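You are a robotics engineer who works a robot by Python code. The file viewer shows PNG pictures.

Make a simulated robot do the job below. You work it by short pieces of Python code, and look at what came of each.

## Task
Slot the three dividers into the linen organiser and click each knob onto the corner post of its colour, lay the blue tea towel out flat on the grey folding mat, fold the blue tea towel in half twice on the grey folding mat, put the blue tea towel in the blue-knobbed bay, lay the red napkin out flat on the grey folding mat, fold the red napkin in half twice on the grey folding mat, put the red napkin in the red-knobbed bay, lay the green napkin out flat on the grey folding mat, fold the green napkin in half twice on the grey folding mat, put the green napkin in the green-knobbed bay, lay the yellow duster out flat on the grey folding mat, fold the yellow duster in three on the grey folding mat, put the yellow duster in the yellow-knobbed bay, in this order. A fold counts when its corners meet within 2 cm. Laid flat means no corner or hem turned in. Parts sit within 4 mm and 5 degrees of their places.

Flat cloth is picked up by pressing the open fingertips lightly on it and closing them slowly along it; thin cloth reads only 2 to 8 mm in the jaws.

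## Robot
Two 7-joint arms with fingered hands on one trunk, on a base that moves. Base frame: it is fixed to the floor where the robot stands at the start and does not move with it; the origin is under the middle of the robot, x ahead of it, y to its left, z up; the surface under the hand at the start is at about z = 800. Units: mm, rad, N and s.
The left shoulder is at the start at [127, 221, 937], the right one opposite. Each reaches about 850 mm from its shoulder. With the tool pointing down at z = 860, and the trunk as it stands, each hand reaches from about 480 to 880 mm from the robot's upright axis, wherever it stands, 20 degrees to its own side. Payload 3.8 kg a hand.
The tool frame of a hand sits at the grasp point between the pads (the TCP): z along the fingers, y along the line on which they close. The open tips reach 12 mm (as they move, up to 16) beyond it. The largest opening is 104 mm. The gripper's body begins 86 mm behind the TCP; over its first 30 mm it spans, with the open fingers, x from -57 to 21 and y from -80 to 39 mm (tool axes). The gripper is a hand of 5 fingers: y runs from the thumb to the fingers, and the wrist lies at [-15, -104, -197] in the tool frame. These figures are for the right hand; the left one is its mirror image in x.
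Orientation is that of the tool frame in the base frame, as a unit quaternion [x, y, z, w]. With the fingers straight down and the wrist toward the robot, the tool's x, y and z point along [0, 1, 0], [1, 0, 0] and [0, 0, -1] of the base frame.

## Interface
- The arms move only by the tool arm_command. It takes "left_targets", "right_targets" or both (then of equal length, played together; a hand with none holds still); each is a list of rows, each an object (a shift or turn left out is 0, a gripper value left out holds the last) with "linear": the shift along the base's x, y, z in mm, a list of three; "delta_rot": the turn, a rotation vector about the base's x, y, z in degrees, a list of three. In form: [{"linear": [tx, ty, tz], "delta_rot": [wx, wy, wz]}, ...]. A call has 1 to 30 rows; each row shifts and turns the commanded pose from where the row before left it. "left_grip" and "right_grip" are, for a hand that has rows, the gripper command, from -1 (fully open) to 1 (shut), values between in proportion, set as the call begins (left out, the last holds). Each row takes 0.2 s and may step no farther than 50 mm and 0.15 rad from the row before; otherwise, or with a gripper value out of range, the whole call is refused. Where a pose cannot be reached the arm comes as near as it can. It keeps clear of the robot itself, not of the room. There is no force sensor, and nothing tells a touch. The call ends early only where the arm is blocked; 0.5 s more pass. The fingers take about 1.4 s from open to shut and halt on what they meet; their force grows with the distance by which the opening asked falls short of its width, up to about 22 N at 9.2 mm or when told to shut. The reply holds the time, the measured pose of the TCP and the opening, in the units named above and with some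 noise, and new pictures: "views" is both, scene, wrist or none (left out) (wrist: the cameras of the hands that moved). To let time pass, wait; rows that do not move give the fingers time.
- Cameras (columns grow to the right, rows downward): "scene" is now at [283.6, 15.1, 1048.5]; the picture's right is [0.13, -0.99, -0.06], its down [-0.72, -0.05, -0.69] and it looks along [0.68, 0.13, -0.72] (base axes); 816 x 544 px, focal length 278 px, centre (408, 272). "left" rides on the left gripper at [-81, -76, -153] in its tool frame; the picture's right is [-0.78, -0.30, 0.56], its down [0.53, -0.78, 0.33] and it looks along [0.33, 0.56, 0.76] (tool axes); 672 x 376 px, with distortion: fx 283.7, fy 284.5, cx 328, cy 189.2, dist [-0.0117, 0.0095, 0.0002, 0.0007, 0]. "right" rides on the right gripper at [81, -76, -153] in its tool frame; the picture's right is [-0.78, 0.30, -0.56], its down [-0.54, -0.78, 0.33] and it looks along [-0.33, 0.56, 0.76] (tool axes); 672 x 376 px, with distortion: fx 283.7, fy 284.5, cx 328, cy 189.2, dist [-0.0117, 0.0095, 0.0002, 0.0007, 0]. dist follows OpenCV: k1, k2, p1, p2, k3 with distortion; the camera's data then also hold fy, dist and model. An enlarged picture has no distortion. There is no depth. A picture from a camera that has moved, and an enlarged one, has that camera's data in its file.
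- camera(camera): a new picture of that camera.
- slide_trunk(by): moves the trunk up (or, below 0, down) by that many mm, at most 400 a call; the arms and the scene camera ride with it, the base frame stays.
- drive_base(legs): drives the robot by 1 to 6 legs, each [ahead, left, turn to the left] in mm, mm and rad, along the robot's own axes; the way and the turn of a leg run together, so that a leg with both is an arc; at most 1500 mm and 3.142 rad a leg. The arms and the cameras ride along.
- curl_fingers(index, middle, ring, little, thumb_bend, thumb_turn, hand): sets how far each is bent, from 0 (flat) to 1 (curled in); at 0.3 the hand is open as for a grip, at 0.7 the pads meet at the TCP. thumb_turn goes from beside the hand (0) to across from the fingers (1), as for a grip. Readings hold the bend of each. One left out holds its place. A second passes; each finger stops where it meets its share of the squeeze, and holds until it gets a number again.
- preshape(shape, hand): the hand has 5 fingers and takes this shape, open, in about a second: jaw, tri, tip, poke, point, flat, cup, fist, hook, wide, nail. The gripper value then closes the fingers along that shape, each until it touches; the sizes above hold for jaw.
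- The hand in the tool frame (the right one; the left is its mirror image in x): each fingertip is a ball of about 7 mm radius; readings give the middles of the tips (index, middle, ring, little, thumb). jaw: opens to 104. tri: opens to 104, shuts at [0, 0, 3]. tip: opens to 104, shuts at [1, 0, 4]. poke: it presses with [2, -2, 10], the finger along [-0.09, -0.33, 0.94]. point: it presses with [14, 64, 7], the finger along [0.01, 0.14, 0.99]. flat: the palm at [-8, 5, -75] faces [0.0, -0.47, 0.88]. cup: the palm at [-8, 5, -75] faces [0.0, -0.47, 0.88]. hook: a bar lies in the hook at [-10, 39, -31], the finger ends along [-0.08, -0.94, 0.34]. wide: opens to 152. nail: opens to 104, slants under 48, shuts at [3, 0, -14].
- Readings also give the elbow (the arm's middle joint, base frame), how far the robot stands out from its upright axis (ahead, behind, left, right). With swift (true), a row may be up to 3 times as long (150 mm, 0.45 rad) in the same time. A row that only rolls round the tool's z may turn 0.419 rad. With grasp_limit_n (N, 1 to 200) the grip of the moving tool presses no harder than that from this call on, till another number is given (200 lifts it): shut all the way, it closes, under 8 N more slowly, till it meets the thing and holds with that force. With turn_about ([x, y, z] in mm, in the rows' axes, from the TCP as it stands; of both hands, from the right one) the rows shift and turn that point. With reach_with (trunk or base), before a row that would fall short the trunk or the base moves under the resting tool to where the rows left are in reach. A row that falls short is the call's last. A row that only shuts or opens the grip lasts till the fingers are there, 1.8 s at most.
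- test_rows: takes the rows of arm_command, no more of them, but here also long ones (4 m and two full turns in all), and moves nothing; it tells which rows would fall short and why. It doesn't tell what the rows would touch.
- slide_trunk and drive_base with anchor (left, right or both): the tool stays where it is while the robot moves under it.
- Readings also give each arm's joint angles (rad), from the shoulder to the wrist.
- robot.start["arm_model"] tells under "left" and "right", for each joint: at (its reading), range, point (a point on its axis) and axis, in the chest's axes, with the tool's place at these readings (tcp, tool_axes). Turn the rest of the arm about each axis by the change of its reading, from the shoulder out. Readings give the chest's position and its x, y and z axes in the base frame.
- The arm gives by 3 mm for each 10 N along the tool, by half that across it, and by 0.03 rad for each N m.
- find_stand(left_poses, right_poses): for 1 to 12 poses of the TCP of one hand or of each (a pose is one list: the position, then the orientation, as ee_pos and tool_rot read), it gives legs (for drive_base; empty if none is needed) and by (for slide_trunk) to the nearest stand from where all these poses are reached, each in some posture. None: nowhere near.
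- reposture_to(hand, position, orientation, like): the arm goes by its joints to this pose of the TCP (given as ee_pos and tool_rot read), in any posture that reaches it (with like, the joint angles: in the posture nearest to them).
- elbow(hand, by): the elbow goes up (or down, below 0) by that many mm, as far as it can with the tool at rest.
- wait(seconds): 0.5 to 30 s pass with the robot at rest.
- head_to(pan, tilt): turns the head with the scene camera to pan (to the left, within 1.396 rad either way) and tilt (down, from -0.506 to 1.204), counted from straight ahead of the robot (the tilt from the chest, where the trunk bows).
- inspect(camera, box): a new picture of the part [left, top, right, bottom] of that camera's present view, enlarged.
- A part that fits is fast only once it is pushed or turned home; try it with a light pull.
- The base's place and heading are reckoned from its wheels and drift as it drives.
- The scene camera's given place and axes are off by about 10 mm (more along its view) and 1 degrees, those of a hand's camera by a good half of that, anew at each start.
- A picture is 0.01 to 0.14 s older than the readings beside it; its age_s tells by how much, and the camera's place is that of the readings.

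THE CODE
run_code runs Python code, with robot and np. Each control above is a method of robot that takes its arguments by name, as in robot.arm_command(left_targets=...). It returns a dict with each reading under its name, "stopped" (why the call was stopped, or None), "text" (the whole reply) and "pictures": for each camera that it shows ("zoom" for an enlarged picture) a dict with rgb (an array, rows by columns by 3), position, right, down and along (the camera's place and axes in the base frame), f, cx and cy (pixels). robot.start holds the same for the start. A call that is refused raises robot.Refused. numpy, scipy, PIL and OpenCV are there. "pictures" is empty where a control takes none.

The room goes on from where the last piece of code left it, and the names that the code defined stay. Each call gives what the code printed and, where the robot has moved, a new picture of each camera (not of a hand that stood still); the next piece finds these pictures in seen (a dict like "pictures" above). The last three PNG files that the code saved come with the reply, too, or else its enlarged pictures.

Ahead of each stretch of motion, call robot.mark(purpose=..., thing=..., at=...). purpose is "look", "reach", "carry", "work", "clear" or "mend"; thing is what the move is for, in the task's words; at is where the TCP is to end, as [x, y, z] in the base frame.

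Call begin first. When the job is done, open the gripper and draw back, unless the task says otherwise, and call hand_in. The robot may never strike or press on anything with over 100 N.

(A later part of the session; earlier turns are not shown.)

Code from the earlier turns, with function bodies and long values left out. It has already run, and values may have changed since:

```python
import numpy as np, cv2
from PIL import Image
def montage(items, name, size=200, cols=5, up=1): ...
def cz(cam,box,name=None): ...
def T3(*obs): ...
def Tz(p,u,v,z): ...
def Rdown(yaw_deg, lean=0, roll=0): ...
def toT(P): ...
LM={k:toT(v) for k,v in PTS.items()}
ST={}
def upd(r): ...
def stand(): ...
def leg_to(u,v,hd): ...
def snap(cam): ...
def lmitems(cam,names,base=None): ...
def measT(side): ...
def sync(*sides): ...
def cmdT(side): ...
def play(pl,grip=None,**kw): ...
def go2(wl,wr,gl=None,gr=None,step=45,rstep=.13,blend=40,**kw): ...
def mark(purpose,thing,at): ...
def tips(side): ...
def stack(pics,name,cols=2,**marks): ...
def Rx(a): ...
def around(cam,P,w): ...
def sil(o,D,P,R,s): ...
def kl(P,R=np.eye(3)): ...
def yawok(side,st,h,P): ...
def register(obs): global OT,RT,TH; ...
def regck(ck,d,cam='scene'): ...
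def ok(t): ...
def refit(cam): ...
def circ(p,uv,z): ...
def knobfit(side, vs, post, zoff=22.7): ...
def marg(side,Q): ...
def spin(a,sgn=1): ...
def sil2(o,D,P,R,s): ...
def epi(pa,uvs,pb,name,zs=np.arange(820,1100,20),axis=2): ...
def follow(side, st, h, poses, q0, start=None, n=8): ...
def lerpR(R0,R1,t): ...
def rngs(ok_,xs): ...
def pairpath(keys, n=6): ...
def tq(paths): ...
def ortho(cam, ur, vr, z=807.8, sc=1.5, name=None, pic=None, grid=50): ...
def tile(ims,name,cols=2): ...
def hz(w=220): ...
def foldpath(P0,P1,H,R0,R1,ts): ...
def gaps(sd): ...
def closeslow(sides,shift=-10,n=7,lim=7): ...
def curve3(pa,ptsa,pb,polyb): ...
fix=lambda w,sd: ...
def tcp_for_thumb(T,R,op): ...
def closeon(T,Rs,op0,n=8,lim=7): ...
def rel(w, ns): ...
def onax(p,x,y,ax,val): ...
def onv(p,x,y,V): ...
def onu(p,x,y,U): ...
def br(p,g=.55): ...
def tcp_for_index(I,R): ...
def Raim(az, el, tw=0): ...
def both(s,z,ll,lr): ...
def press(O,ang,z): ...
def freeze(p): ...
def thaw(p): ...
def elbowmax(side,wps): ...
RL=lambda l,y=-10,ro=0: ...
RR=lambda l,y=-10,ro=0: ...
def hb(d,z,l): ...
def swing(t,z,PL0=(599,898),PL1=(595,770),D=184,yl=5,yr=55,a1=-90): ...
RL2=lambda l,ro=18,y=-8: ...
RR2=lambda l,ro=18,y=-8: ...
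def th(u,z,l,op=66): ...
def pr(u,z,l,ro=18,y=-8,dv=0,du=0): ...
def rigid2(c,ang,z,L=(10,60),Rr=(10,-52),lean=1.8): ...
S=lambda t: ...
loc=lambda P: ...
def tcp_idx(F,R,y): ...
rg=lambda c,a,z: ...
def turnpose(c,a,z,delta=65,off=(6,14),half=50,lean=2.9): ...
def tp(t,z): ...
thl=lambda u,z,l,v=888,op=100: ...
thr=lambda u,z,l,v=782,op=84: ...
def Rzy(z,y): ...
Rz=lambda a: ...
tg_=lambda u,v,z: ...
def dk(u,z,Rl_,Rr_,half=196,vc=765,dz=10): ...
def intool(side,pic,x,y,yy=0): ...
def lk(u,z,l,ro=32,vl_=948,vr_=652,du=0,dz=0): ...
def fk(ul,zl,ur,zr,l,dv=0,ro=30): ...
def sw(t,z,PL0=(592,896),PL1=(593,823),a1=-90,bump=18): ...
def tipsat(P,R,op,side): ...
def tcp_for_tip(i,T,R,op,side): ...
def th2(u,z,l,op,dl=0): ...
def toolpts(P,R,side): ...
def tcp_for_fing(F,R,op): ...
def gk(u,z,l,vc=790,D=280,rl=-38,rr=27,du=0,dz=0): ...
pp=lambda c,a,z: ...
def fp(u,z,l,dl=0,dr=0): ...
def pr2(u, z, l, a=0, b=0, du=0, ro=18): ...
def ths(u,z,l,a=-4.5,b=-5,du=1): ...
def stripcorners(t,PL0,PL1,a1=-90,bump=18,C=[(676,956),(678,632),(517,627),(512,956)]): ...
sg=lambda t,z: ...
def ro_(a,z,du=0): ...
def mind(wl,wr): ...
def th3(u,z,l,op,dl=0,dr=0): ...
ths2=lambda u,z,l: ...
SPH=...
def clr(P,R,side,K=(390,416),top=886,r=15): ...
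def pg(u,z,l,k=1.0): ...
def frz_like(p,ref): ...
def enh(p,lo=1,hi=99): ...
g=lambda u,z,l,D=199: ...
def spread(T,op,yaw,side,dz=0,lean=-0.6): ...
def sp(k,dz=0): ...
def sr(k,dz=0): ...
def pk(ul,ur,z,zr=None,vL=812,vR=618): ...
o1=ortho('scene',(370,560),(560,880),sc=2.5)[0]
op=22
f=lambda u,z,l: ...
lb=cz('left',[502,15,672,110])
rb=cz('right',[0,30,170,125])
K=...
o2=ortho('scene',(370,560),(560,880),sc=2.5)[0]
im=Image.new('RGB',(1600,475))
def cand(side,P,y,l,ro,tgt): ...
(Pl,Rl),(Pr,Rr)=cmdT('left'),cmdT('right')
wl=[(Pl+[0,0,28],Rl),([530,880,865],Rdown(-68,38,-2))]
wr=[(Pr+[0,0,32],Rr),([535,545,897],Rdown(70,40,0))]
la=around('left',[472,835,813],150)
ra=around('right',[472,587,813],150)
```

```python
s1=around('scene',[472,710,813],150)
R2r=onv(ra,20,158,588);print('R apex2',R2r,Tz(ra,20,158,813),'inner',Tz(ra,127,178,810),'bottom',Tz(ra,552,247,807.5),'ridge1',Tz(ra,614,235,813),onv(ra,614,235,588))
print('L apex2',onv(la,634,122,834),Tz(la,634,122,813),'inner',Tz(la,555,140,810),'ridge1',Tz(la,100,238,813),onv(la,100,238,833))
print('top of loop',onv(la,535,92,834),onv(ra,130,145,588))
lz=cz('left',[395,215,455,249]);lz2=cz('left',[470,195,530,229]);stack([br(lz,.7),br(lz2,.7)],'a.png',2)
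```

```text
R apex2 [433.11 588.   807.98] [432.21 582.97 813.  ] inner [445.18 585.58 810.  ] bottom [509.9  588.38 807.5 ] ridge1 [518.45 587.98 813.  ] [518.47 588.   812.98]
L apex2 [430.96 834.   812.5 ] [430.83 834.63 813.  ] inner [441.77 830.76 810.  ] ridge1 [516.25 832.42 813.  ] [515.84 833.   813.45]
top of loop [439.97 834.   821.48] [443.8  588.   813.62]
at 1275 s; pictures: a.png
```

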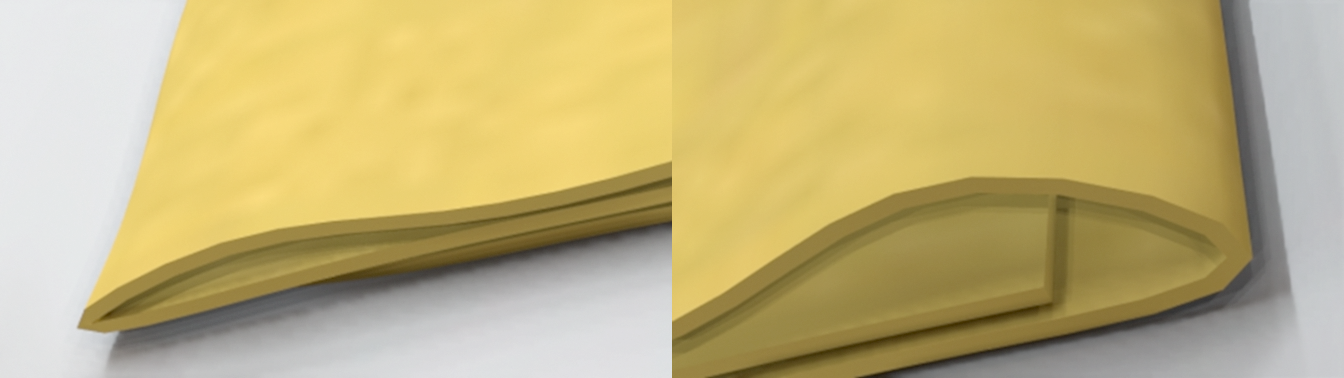

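```python
BOX=[((378,390),(-106,428),856),((378,842),(-106,-94),856),((390,830),(192,200),854),((509,518),(-94,196),854)]
def wallclr(P,R,side,op=0):
    sx=-1 if side=='right' else 1;m=(1e9,)
    S_=[(np.array(c,float)*[sx,1,1]+([0,-op*.25,0] if i<1 or i==2 else [0,0,0]),rad) for i,(c,rad) in enumerate(SPH)]
    S_+=[(np.array([0,-(op/2+7.5),2.7]),8.5),(np.array([0,-(op*.4+22),-12]),10),(np.array([11*sx,op/2+7,4]),7.5),(np.array([11*sx,op*.4+24,-14]),10),(np.array([11*sx,op*.3+40,-38]),11),(np.array([11*sx,op*.1+42,-68]),13)]
    for i,(c,rad) in enumerate(S_):
        q=np.array(P)+R@c
        for j,((u0,u1),(v0,v1),zt) in enumerate(BOX):
            d=np.linalg.norm([max(u0-q[0],0,q[0]-u1),max(v0-q[1],0,q[1]-v1),max(0,q[2]-zt)])-rad
            m=min(m,(round(d,1),i,j))
    return m
for ro,dv in ((18,-50),(18,-40),(10,-50),(6,-55)):
  for u,z,l in ((462,866,22),(455,860,28),(455,856,18),(450,850,12)):
    R=Rdown(8,l,ro);P=np.array([u,49+dv,z]);Pb=P+[-18,0,20];Pc=P+[-36,0,40]
    print(ro,dv,(u,z,l),'knob',clr(P,R,'right',K=(390,-94)),clr(Pb,R,'right',K=(390,-94)),clr(Pc,R,'right',K=(390,-94)),'wall',wallclr(P,R,'right'),wallclr(P+[-3,0,4],R,'right',30),wallclr(Pb,R,'right',30))
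for ro,dv in ((18,65),(26,60)):
  for u,z,l in ((455,860,28),(455,856,18)):
    R=Rdown(-8,l,-ro);P=np.array([u,49+dv,z]);print('L',ro,dv,(u,z,l),wallclr(P,R,'left'),wallclr(P+[-3,0,4],R,'left',30))
```

```text
18 -50 (462, 866, 22) knob 26.9 37.9 47.2 wall (np.float64(22.0), 2, 0) (np.float64(15.5), 2, 0) (np.float64(23.7), 10, 0)
18 -50 (455, 860, 28) knob 12.7 25.7 37.6 wall (np.float64(9.3), 0, 0) (np.float64(2.0), 2, 0) (np.float64(12.0), 10, 0)
18 -50 (455, 856, 18) knob 21.1 30.3 37.7 wall (np.float64(13.1), 2, 0) (np.float64(6.5), 2, 0) (np.float64(13.6), 10, 0)
18 -50 (450, 850, 12) knob 21.4 28.2 32.8 wall (np.float64(9.5), 2, 0) (np.float64(4.0), 2, 0) (np.float64(9.5), 10, 0)
18 -40 (462, 866, 22) knob 31.4 41.7 51.9 wall (np.float64(22.0), 2, 0) (np.float64(15.5), 2, 0) (np.float64(23.7), 10, 0)
18 -40 (455, 860, 28) knob 17.8 29.7 42.8 wall (np.float64(9.3), 0, 0) (np.float64(2.0), 2, 0) (np.float64(12.0), 10, 0)
18 -40 (455, 856, 18) knob 26.0 34.5 43.1 wall (np.float64(13.1), 2, 0) (np.float64(6.5), 2, 0) (np.float64(13.6), 10, 0)
18 -40 (450, 850, 12) knob 26.5 32.7 38.8 wall (np.float64(9.5), 2, 0) (np.float64(4.0), 2, 0) (np.float64(9.5), 10, 0)
10 -50 (462, 866, 22) knob 36.1 46.2 53.3 wall (np.float64(21.8), 2, 0) (np.float64(15.6), 2, 0) (np.float64(23.8), 10, 0)
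10 -50 (455, 860, 28) knob 22.6 34.4 43.7 wall (np.float64(9.3), 2, 0) (np.float64(1.9), 2, 0) (np.float64(12.1), 10, 0)
10 -50 (455, 856, 18) knob 30.4 39.2 44.2 wall (np.float64(12.9), 2, 0) (np.float64(6.8), 2, 0) (np.float64(13.8), 10, 0)
10 -50 (450, 850, 12) knob 30.2 37.4 39.7 wall (np.float64(9.4), 2, 0) (np.float64(4.4), 2, 0) (np.float64(9.7), 10, 0)
6 -55 (462, 866, 22) knob 37.8 47.9 54.5 wall (np.float64(21.7), 2, 0) (np.float64(15.6), 2, 0) (np.float64(23.9), 10, 0)
6 -55 (455, 860, 28) knob 23.7 36.4 44.7 wall (np.float64(9.0), 2, 0) (np.float64(1.8), 2, 0) (np.float64(12.1), 10, 0)
6 -55 (455, 856, 18) knob 31.6 39.8 45.3 wall (np.float64(12.7), 2, 0) (np.float64(6.8), 2, 0) (np.float64(13.8), 10, 0)
6 -55 (450, 850, 12) knob 31.4 36.8 40.8 wall (np.float64(9.3), 2, 0) (np.float64(4.5), 2, 0) (np.float64(9.8), 10, 0)
L 18 65 (455, 860, 28) (np.float64(9.3), 0, 0) (np.float64(2.0), 2, 0)
L 18 65 (455, 856, 18) (np.float64(13.1), 2, 0) (np.float64(6.5), 2, 0)
L 26 60 (455, 860, 28) (np.float64(7.2), 0, 0) (np.float64(2.1), 2, 0)
L 26 60 (455, 856, 18) (np.float64(13.2), 2, 0) (np.float64(6.1), 2, 0)
at 1275 s; pictures: none, as the robot has not moved
```

```python
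vl,vr,op=792,636,42
hov=fp(477,838,-5);K=[hov]
wl=[([500,835,872],Rdown(-38,18,-10)),hov[0]];wr=[([502,595,885],Rdown(38,18,10)),hov[1]]
dn=fp(477,814,-5);en=fp(390.5,814,-5,0.5,-.5)
print(tq({'left':wl+[dn[0],en[0]],'right':wr+[dn[1],en[1]]}),min(mind(wl,wr)),tipsat(*dn[0],op,'left'))
mark('reach','yellow duster',dn[0][0])
r=go2(wl,wr,gl=op,gr=op,step=28,rstep=.12,blend=30)
K=[fp(477,826,-5),fp(477,818,-5),dn]
r=play({'left':[k[0] for k in K],'right':[k[1] for k in K]})
print(np.round([toT(t) for t in tips('left')[[1,4]]],1),np.round([toT(t) for t in tips('right')[[1,4]]],1))
mark('work','yellow duster',en[0][0])
K=[fp(477-87*t,814,-5,0.5*t,-.5*t) for t in (.08,.25,.47,.7,.9,1)]
r=play({'left':[k[0] for k in K],'right':[k[1] for k in K]})
print(np.round([toT(t) for t in tips('left')[[1,4]]],1),np.round([toT(t) for t in tips('right')[[1,4]]],1))
ortho('scene',(310,500),(560,880),sc=2.5,name='c.png');stack([snap('left'),snap('right')],'a.png',2)
```

```text
every row is in reach (106, 'cam', 'cam') [[475.3 777.3 819.2]
 [477.  793.  813. ]
 [420.2 790.9 822.5]]
[[475.4 792.4 816.1]
 [419.3 791.4 824.4]] [[476.4 637.5 815. ]
 [420.3 638.  823. ]]
[[390.1 792.6 815.5]
 [334.  791.6 823.4]] [[389.2 637.1 815.4]
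 [332.5 637.2 823.9]]
at 1282 s; pictures: scene, right, left, c.png, a.png
```

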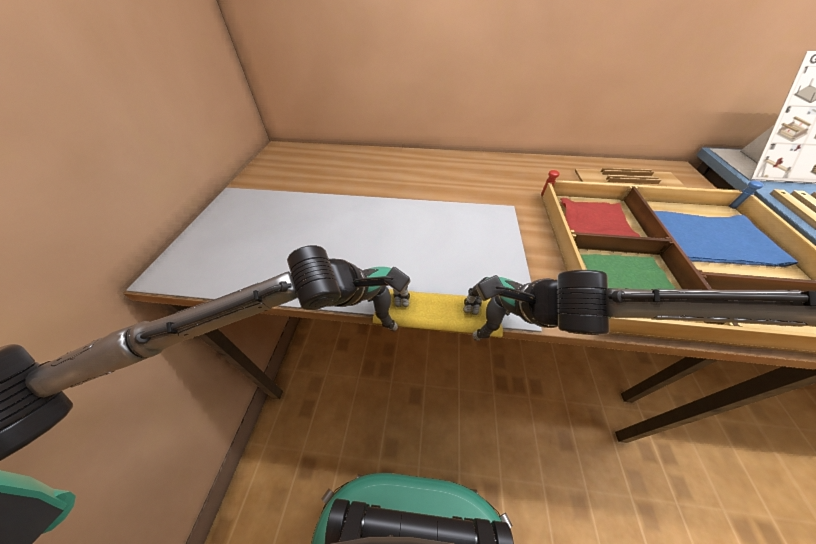

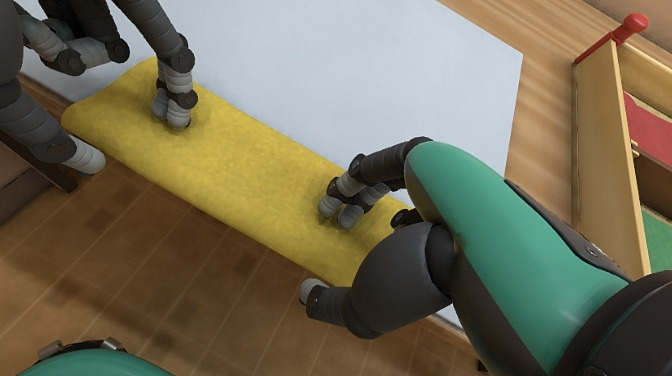

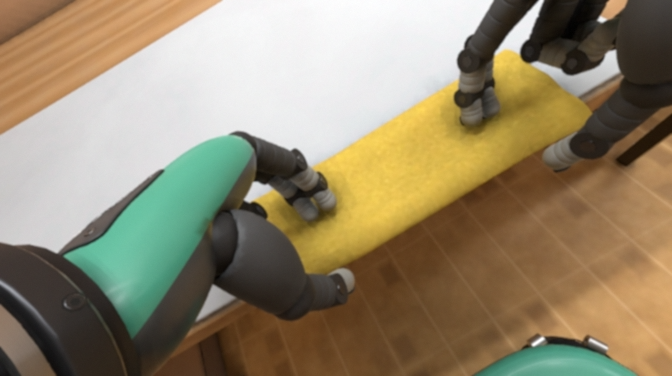

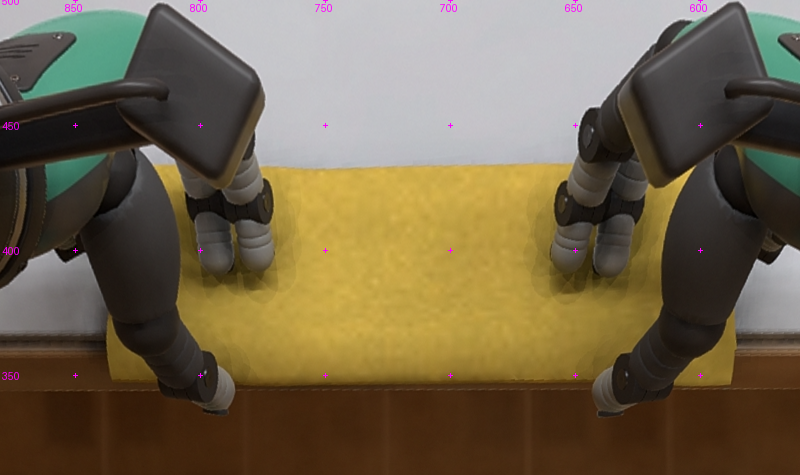

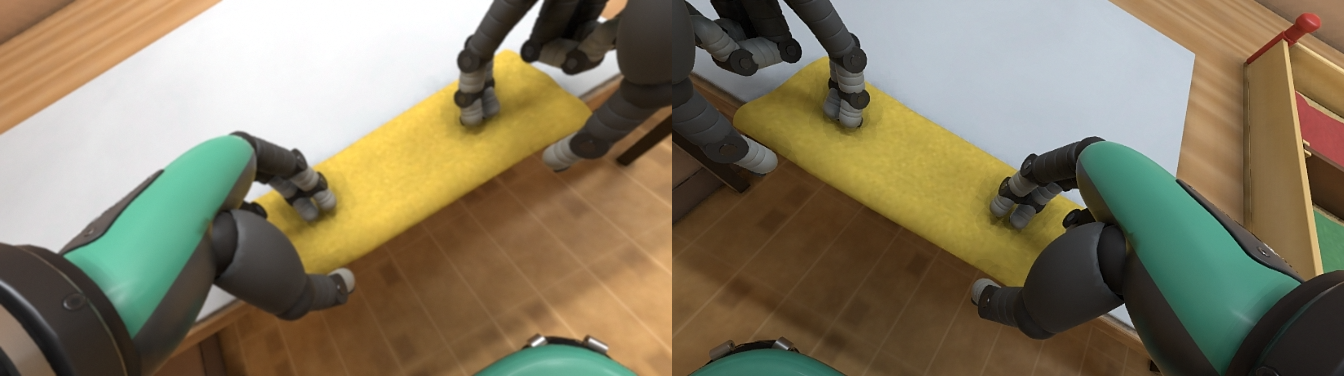

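```python
(Pl,Rl),(Pr,Rr)=cmdT('left'),cmdT('right');op=66
mark('reach','folded edge of the yellow duster',[385,776,840])
r=play({'left':[(Pl+[0,0,8],Rl),(Pl+[-1,0,16],RL2(-1))],'right':[(Pr+[0,0,8],Rr),(Pr+[-1,0,16],RR2(-1))]})
K=[]
for (u,z,l),(vl,vr) in zip([(325,830,12),(322,809,26),(330,789,37),(344,785,41)],[(786,646),(780,655),(776,660),(775.5,660.5)]): K.append(th(u,z,l))
wl=[k[0] for k in K];wr=[k[1] for k in K];print(tq({'left':wl,'right':wr}),min(mind(wl,wr)))
r=go2(wl,wr,gl=op,gr=op,step=22,rstep=.11,blend=10)
print(np.round([toT(t) for t in tips('left')[[1,4]]],1),np.round([toT(t) for t in tips('right')[[1,4]]],1))
L0,R0_=snap('left'),snap('right');stack([L0,R0_],'a.png',2)
ortho('scene',(310,500),(560,880),sc=2.5,name='c.png')
```

```text
every row is in reach (96, 'cam', 'cam')
[[406.3 774.1 835.7]
 [342.6 774.5 785.6]] [[406.  664.6 834.5]
 [342.8 662.6 782.7]]
at 1285 s; pictures: scene, right, left, a.png, c.png
```

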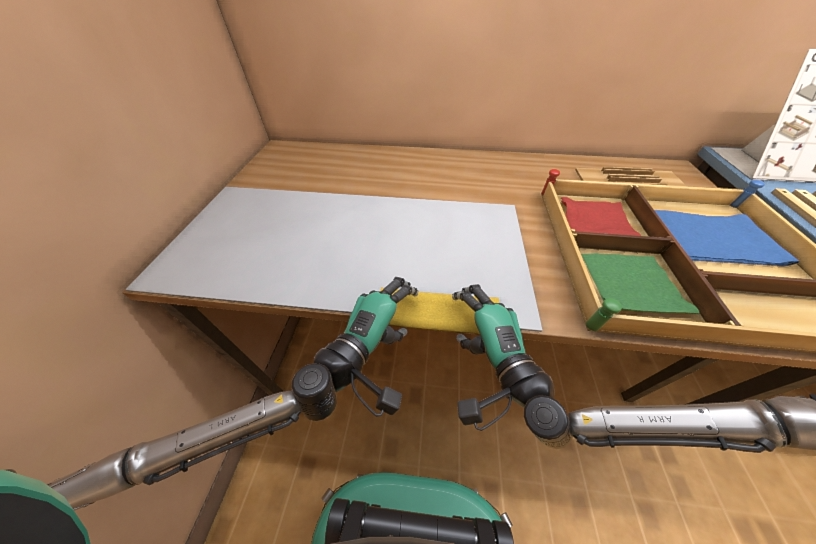

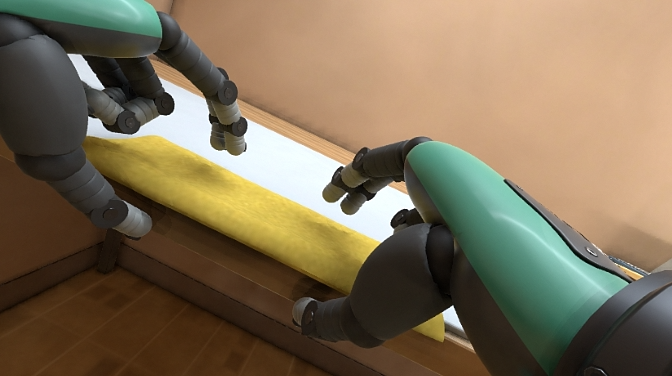

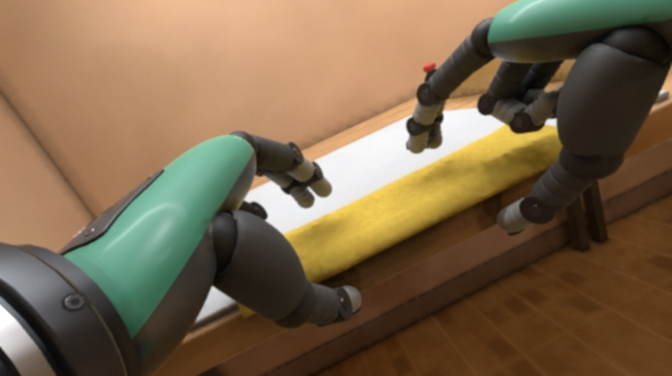

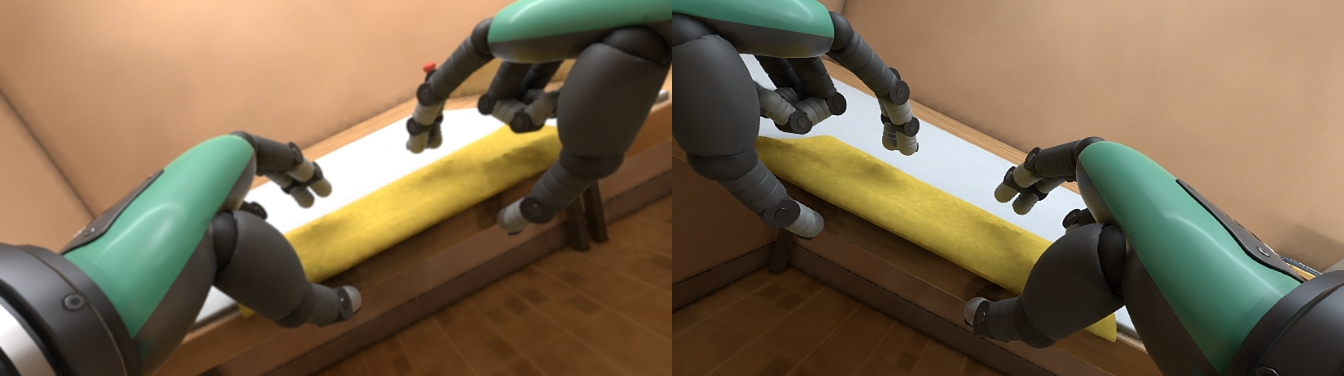

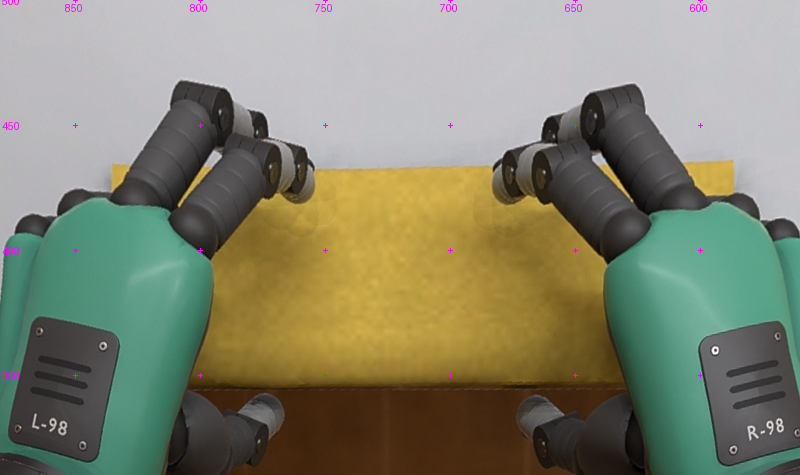

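```python
vl,vr=776.5,659.5
K=[th3(352,791,42,op,1,1),th3(352.7,799,40,op,1,1),th3(353,806,37,op,1,1),th3(355,813,33,op,1,1),th3(362,819.5,29,op,1,1)]
K=[(a,(b[0]+[0,0,1.5],b[1])) for a,b in K]
r=play({'left':[k[0] for k in K],'right':[k[1] for k in K]})
print(np.round([toT(t) for t in tips('left')[[1,4]]],1),np.round([toT(t) for t in tips('right')[[1,4]]],1))
L0,R0_=snap('left'),snap('right');stack([L0,R0_],'a.png',2)
ortho('scene',(310,500),(560,880),sc=2.5,name='c.png')
```

```text
[[436.  774.3 854.7]
 [363.4 775.7 818.9]] [[432.8 664.  856.7]
 [360.2 660.5 819.4]]
at 1286 s; pictures: scene, right, left, a.png, c.png
```

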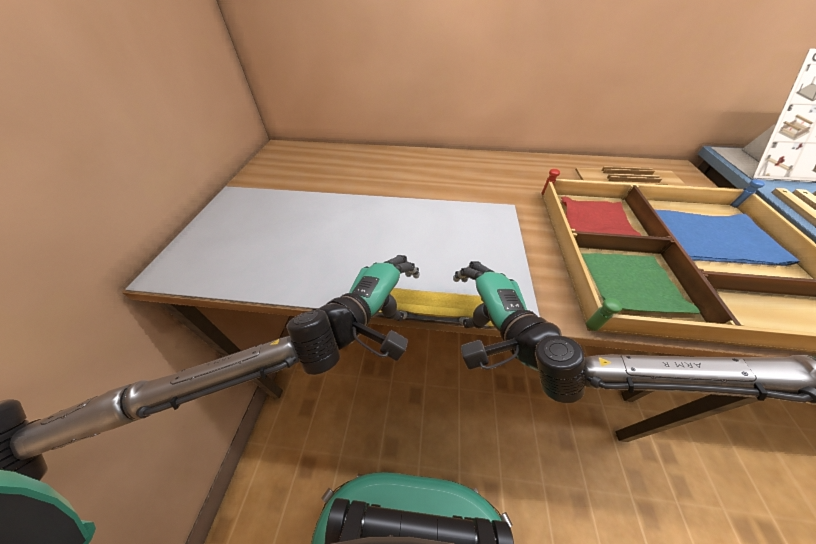

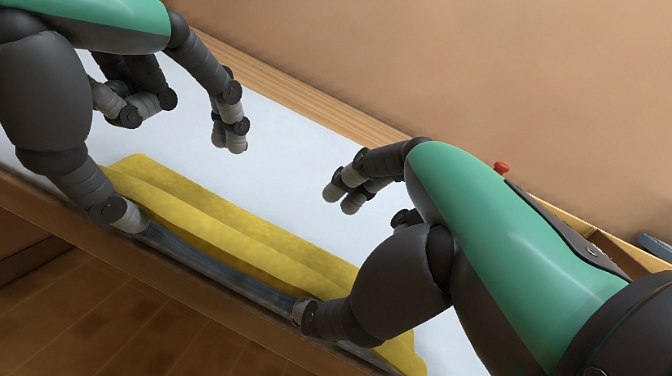

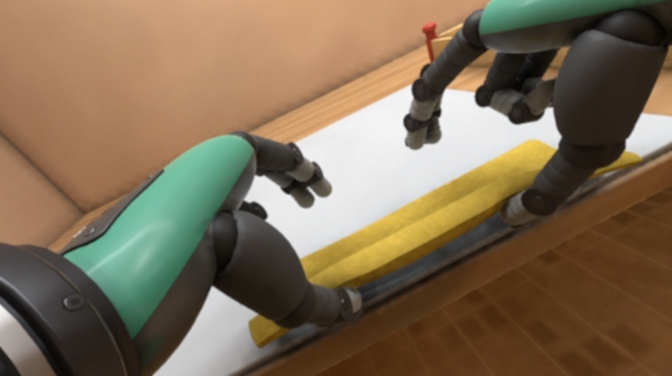

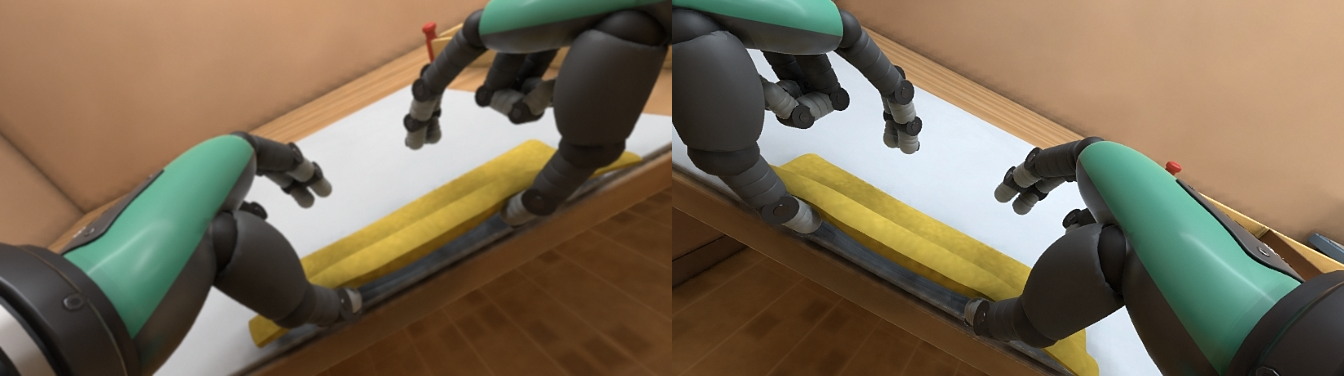

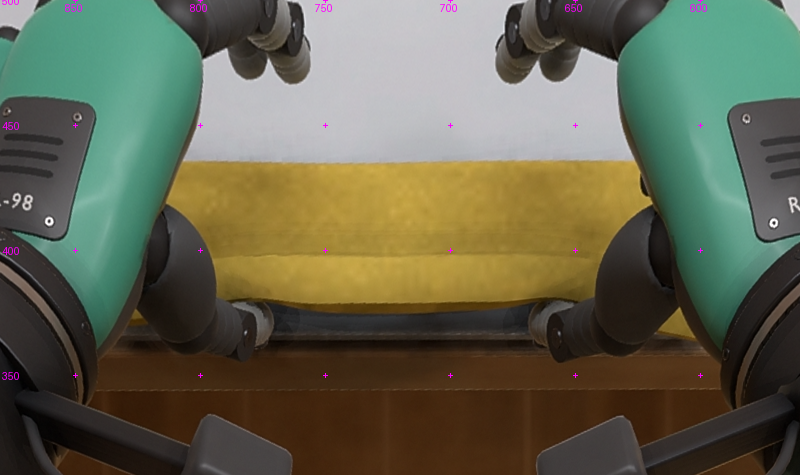

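```python
T={'left':[373,vl,819.8],'right':[375,vr,820.8]};Rs={'left':RL2(29),'right':RR2(29)}
r=closeon(T,Rs,op,n=8,lim=12)
r=play({sd:[cmdT(sd)]*3 for sd in T})
print(gaps('left'),gaps('right'),cmdT('left')[0],cmdT('right')[0],measT('left')[0],measT('right')[0])
L0,R0_=snap('left'),snap('right');la=cz('left',[240,110,640,334]);ra=cz('right',[30,110,430,334]);stack([br(la,.8),br(ra,.8)],'a.png',2)
ortho('scene',(310,500),(560,880),sc=2.5,name='c.png')
```

```text
[18.7 17.6] [17.3 18.1] [378.38 776.59 825.68] [380.38 659.41 826.68] [378.47 775.82 827.6 ] [380.82 660.72 826.3 ]
at 1290 s; pictures: scene, right, left, a.png, c.png
```

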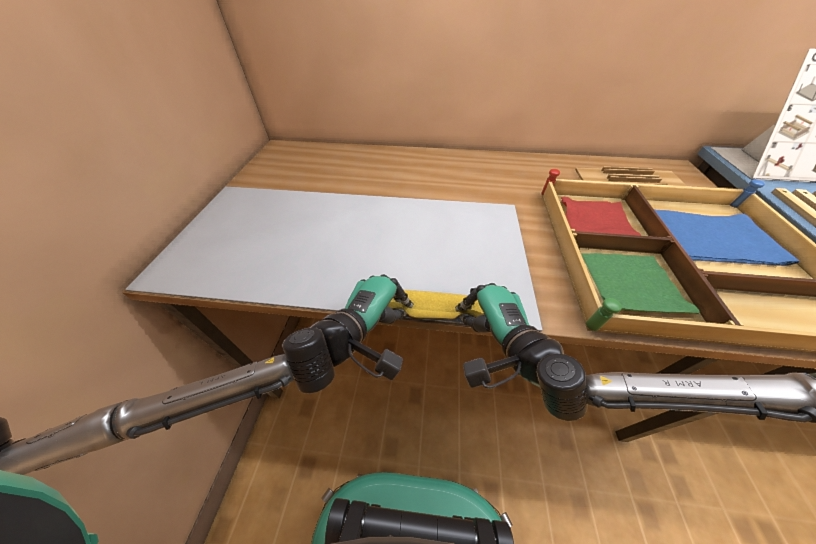

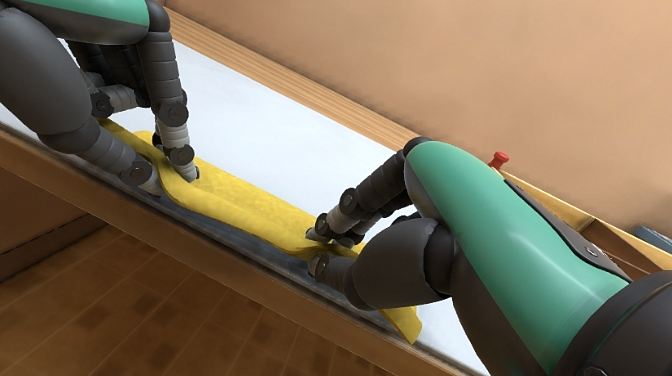

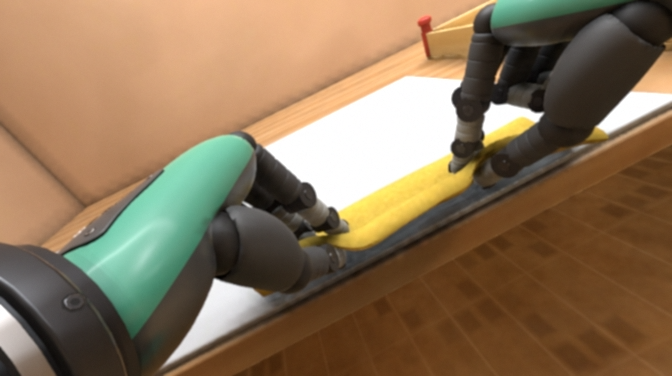

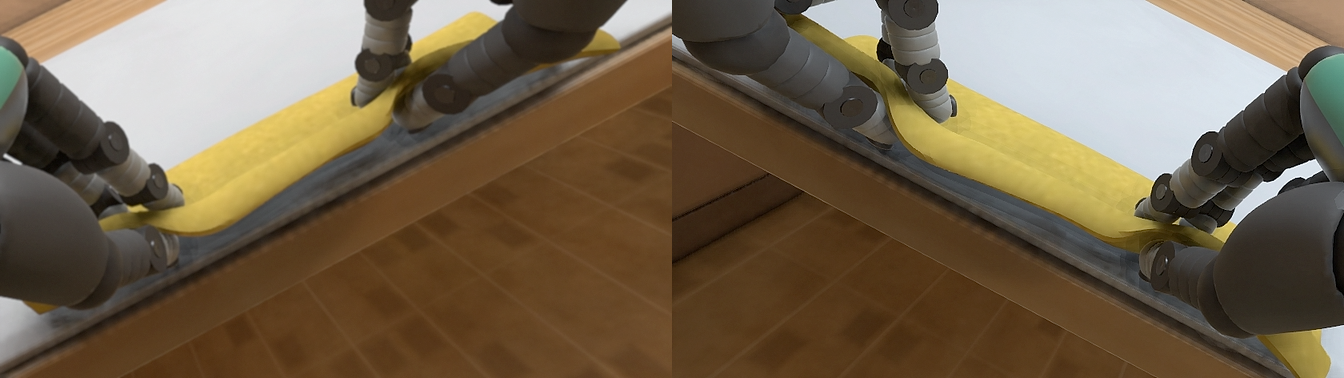

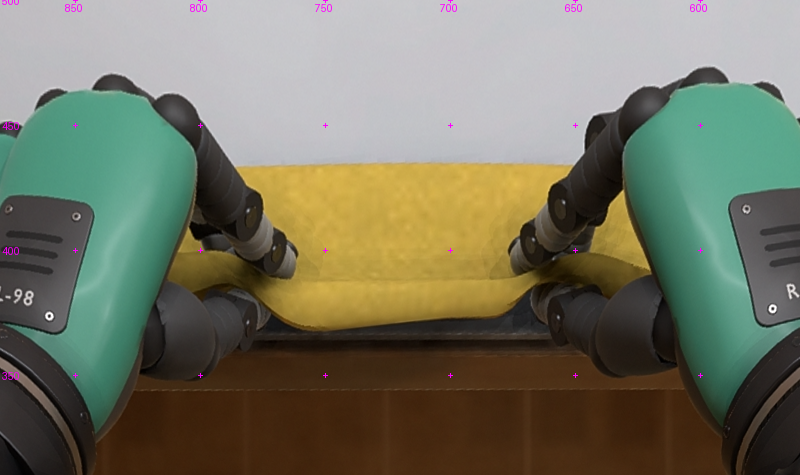

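```python
vl,vr=777,659
K=[pr2(390,845,28,0,0,-1),pr2(412,880,26,0,0,-1),pr2(440,935,23,0,0,-.5),pr2(452,1000,20)]
wl=[k[0] for k in K];wr=[k[1] for k in K];print(tq({'left':wl,'right':wr}),min(mind(wl,wr)))
mark('carry','yellow duster',[459,115,861])
r=go2(wl,wr,step=24,blend=20)
print(gaps('left'),gaps('right'),measT('left')[0],measT('right')[0],toT(ST['left_elbow']),toT(ST['right_elbow']))
s=around('scene',[460,712,970],330);stack([s],'b.png',1);stack([snap('left'),snap('right')],'a.png',2)
```

```text
every row is in reach (96, 'cam', 'cam')
[18.7 17.6] [16.3 14.9] [ 451.14  776.77 1002.3 ] [453.19 660.95 999.6 ] [ 147.73 1145.41 1038.9 ] [ 163.44  268.72 1203.7 ]
at 1293 s; pictures: scene, right, left, b.png, a.png
```

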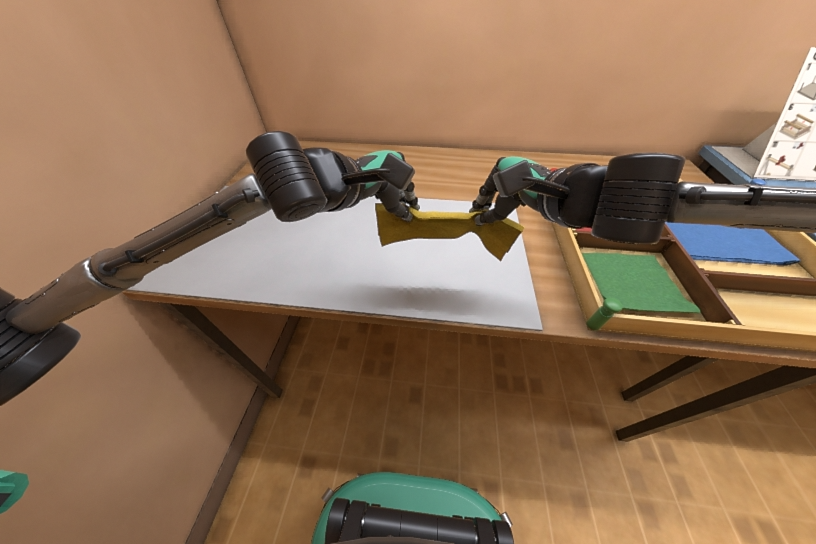

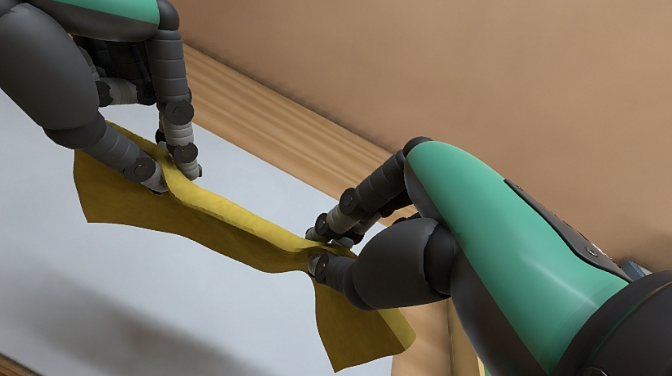

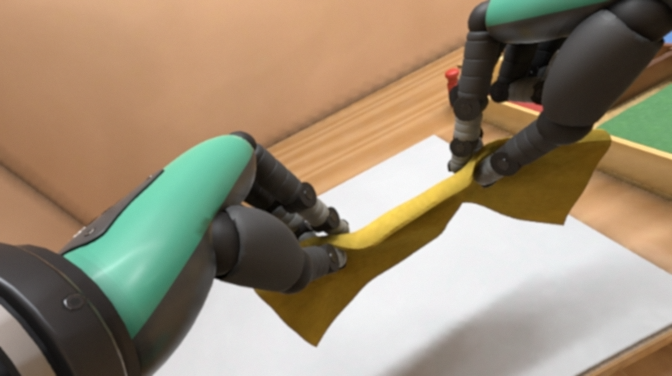

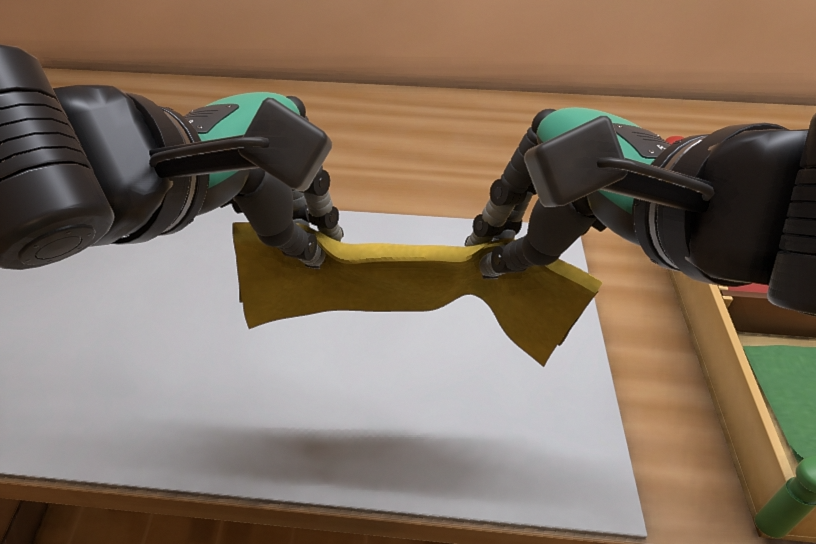

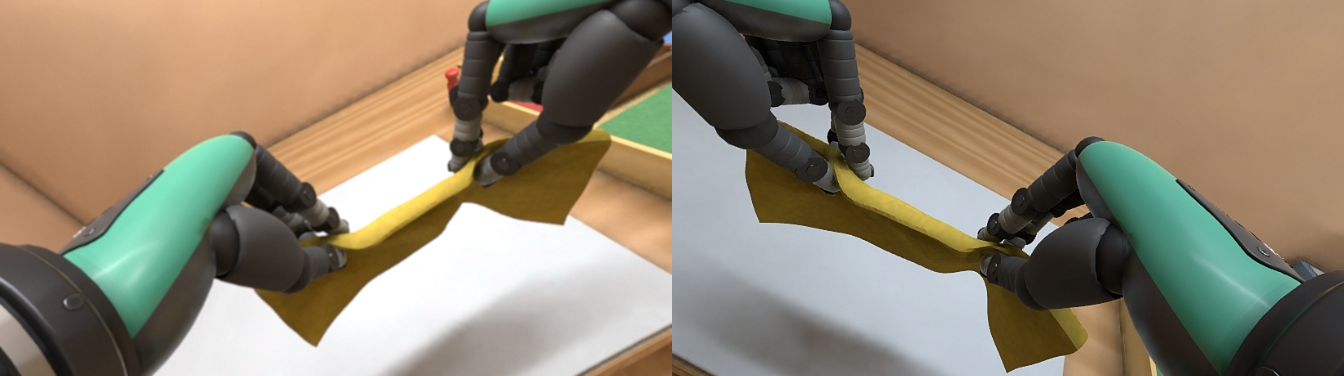

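```python
L0,R0_=snap('left'),snap('right');s=around('scene',[460,712,970],200)
stack([br(s,.75)],'b.png',1)
la=cz('left',[440,110,640,230]);ra=cz('right',[260,240,460,376]);stack([br(la,.7),br(ra,.7)],'a.png',2)
print('R low',T3((L0,563,224),(R0_,335,373)),'R top',T3((L0,610,138),(R0_,415,337)),'L low',T3((L0,317,346),(R0_,88,222)))
print(gaps('left'),gaps('right'))
```

```text
R low (array([418.93, 615.98, 932.3 ]), [0.1, 0.1]) R top (array([ 415.68,  601.29, 1006.15]), [3.4, 3.4]) L low (array([425.39, 820.35, 935.64]), [0.3, 0.3])
[18.7 17.6] [16.3 14.9]
at 1293 s; pictures: b.png, a.png
```

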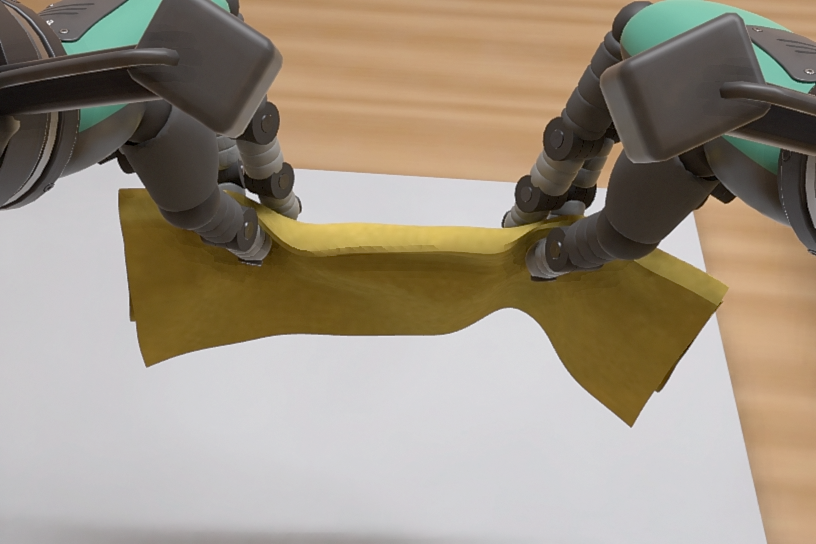

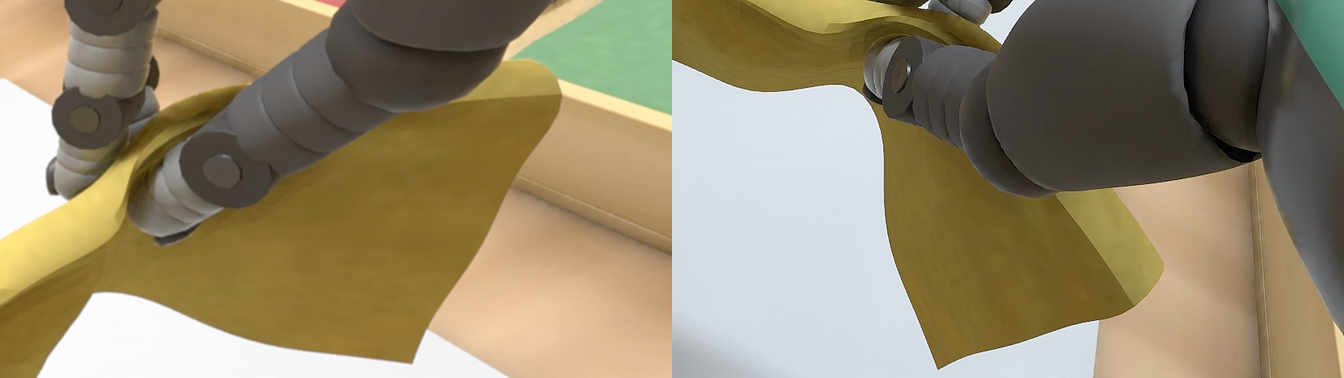

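```python
print(LM.keys())
mark('carry','yellow duster',[459,115,861])
r=upd(robot.drive_base(legs=[leg_to(-60,54,0)]));print(r['stopped']);sync()
print(stand(),measT('left')[0],measT('right')[0],gaps('left'),gaps('right'))
```

```text
dict_keys(['LL', 'LR', 'b', 'g', 'gfl', 'gfr', 'glf', 'gln', 'gnl', 'gnr', 'grf', 'grn', 'mfl', 'mfr', 'mnl', 'mnr', 'r', 'y', 'Lrn', 'gl', 'gr', 'gn', 'gf'])
None
[-60.57  30.41   0.33] [ 460.48   89.6  1001.1 ] [ 460.78  -26.98 1000.5 ] [18.1 18.6] [16.3 14.9]
at 1297 s; pictures: scene, right, left
```

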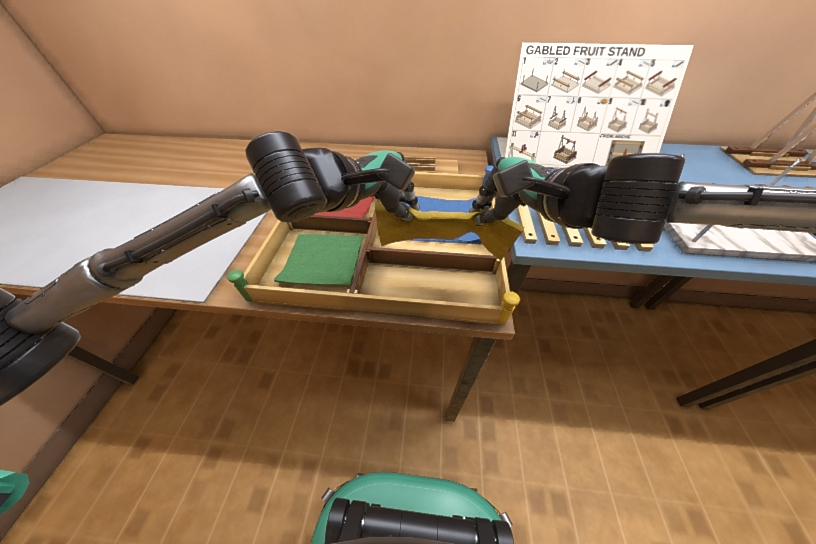

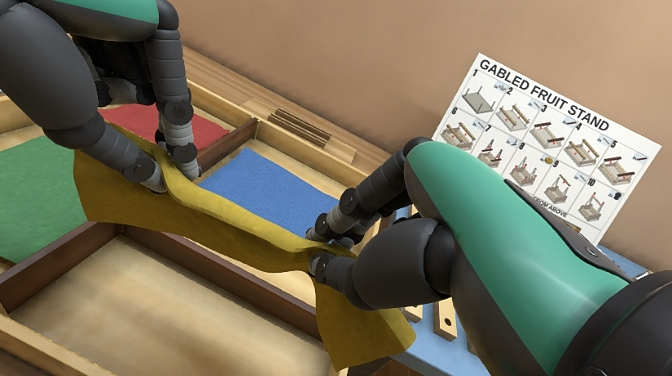

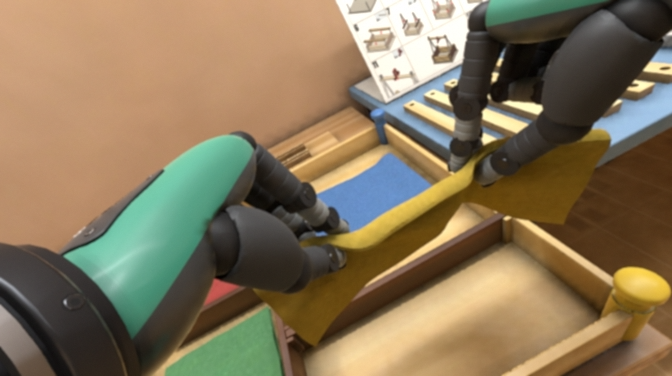

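```python
print({k:np.round(LM[k],1).tolist() for k in ('mnr','mfr','g','y','b','r')})
ck=montage(lmitems('scene',['mnr',('gk',[390,416,885]),('yk',[390,-94,885]),('div',[509,192,854])]),'m_s.png',size=300,cols=4)
ortho('scene',(350,600),(-130,240),z=855,sc=2.5,name='c.png',grid=50)
ortho('left',(350,600),(-130,240),z=855,sc=2.5,name='b.png',pic=snap('left'));
```

```text
{'mnr': [370.7, 511.0, 805.8], 'mfr': [769.2, 511.8, 805.8], 'g': [390.0, 416.0, 867.7], 'y': [390.2, -93.8, 867.7], 'b': [830.2, -94.1, 867.8], 'r': [830.0, 416.0, 867.7]}
at 1298 s; pictures: m_s.png, c.png, b.png
```

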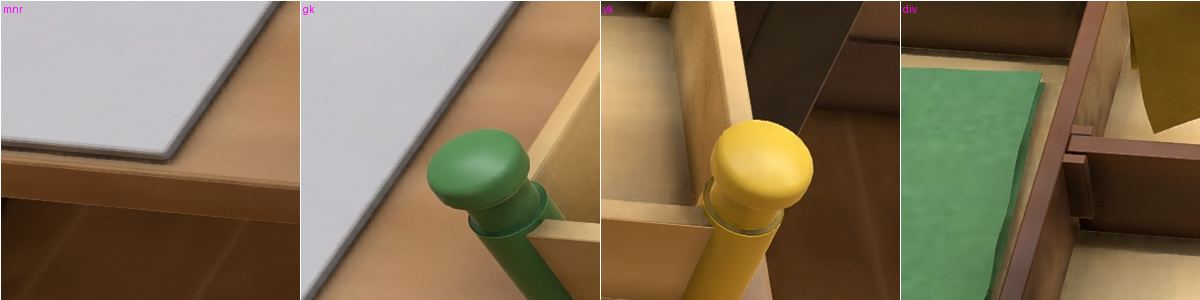

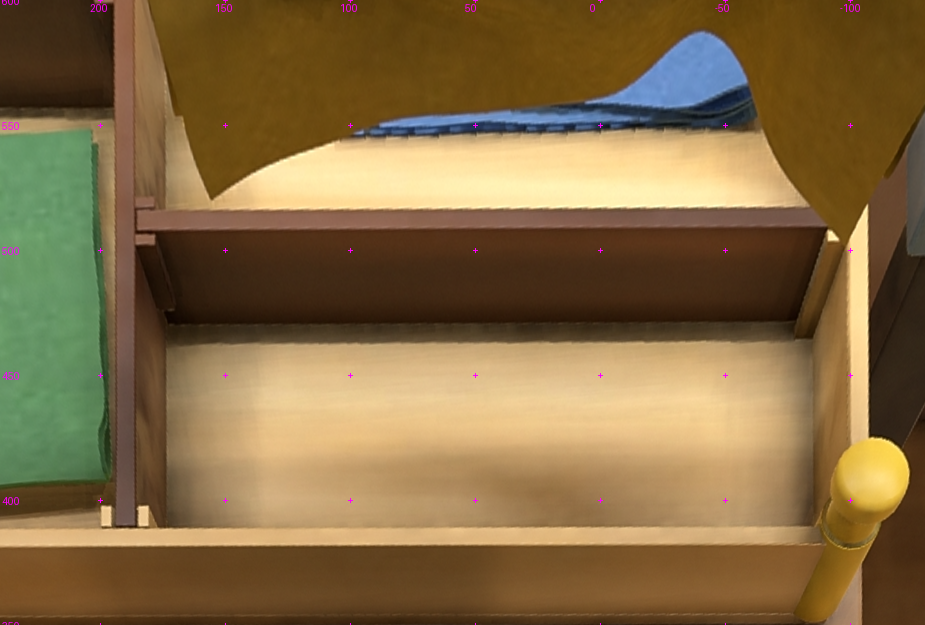

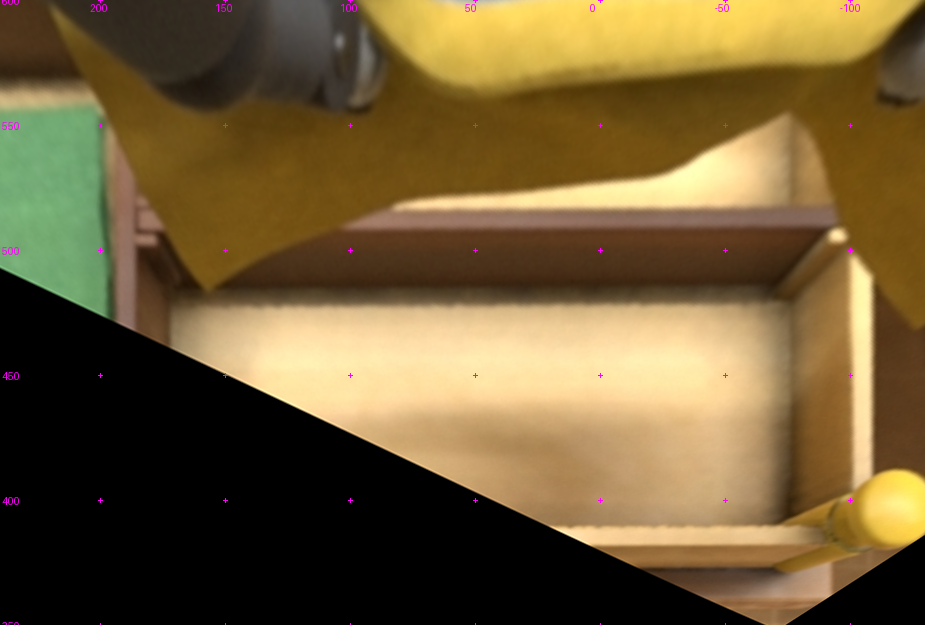

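```python
BOX=[((381,389),(-112,422),856),((381,842),(-108,-100),856),((390,830),(186,194),854),((509,517),(-100,190),854)];KY=(389,-100)
vl,vr=110,-7
K=[pr2(520,965,20),pr2(560,932,20),pr2(562,906,20),pr2(545,896,21),pr2(520,889,22),pr2(490,876,22),pr2(468,866,21)]
wl=[k[0] for k in K];wr=[k[1] for k in K];e=pr2(448,861,17)
print(tq({'left':wl+[e[0]],'right':wr+[e[1]]}),min(mind(wl,wr)))
print([(clr(*w,'right',K=KY),float(wallclr(*w,'right')[0])) for w in wr+[e[1]]],[float(wallclr(*w,'left')[0]) for w in wl+[e[0]]])
mark('carry','yellow duster',e[0][0])
r=go2(wl,wr,step=20,blend=15)
print(gaps('left'),gaps('right'),measT('left')[0],measT('right')[0])
stack([snap('left'),snap('right')],'a.png',2);ortho('scene',(350,600),(-130,240),z=855,sc=2.5,name='c.png');
```

```text
every row is in reach (94, 'cam', 'cam')
[(np.float64(121.3), 97.5), (np.float64(122.0), 73.3), (np.float64(103.1), 49.1), (np.float64(84.7), 34.4), (np.float64(67.6), 21.3), (np.float64(44.9), 12.4), (np.float64(30.6), 24.2), (np.float64(24.1), 12.4)] [97.5, 73.3, 49.1, 34.4, 21.3, 12.4, 24.2, 12.4]
[18.4 17.7] [16.3 14.9] [468.21 109.02 866.  ] [470.65  -6.05 866.8 ]
at 1301 s; pictures: scene, right, left, a.png, c.png
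```

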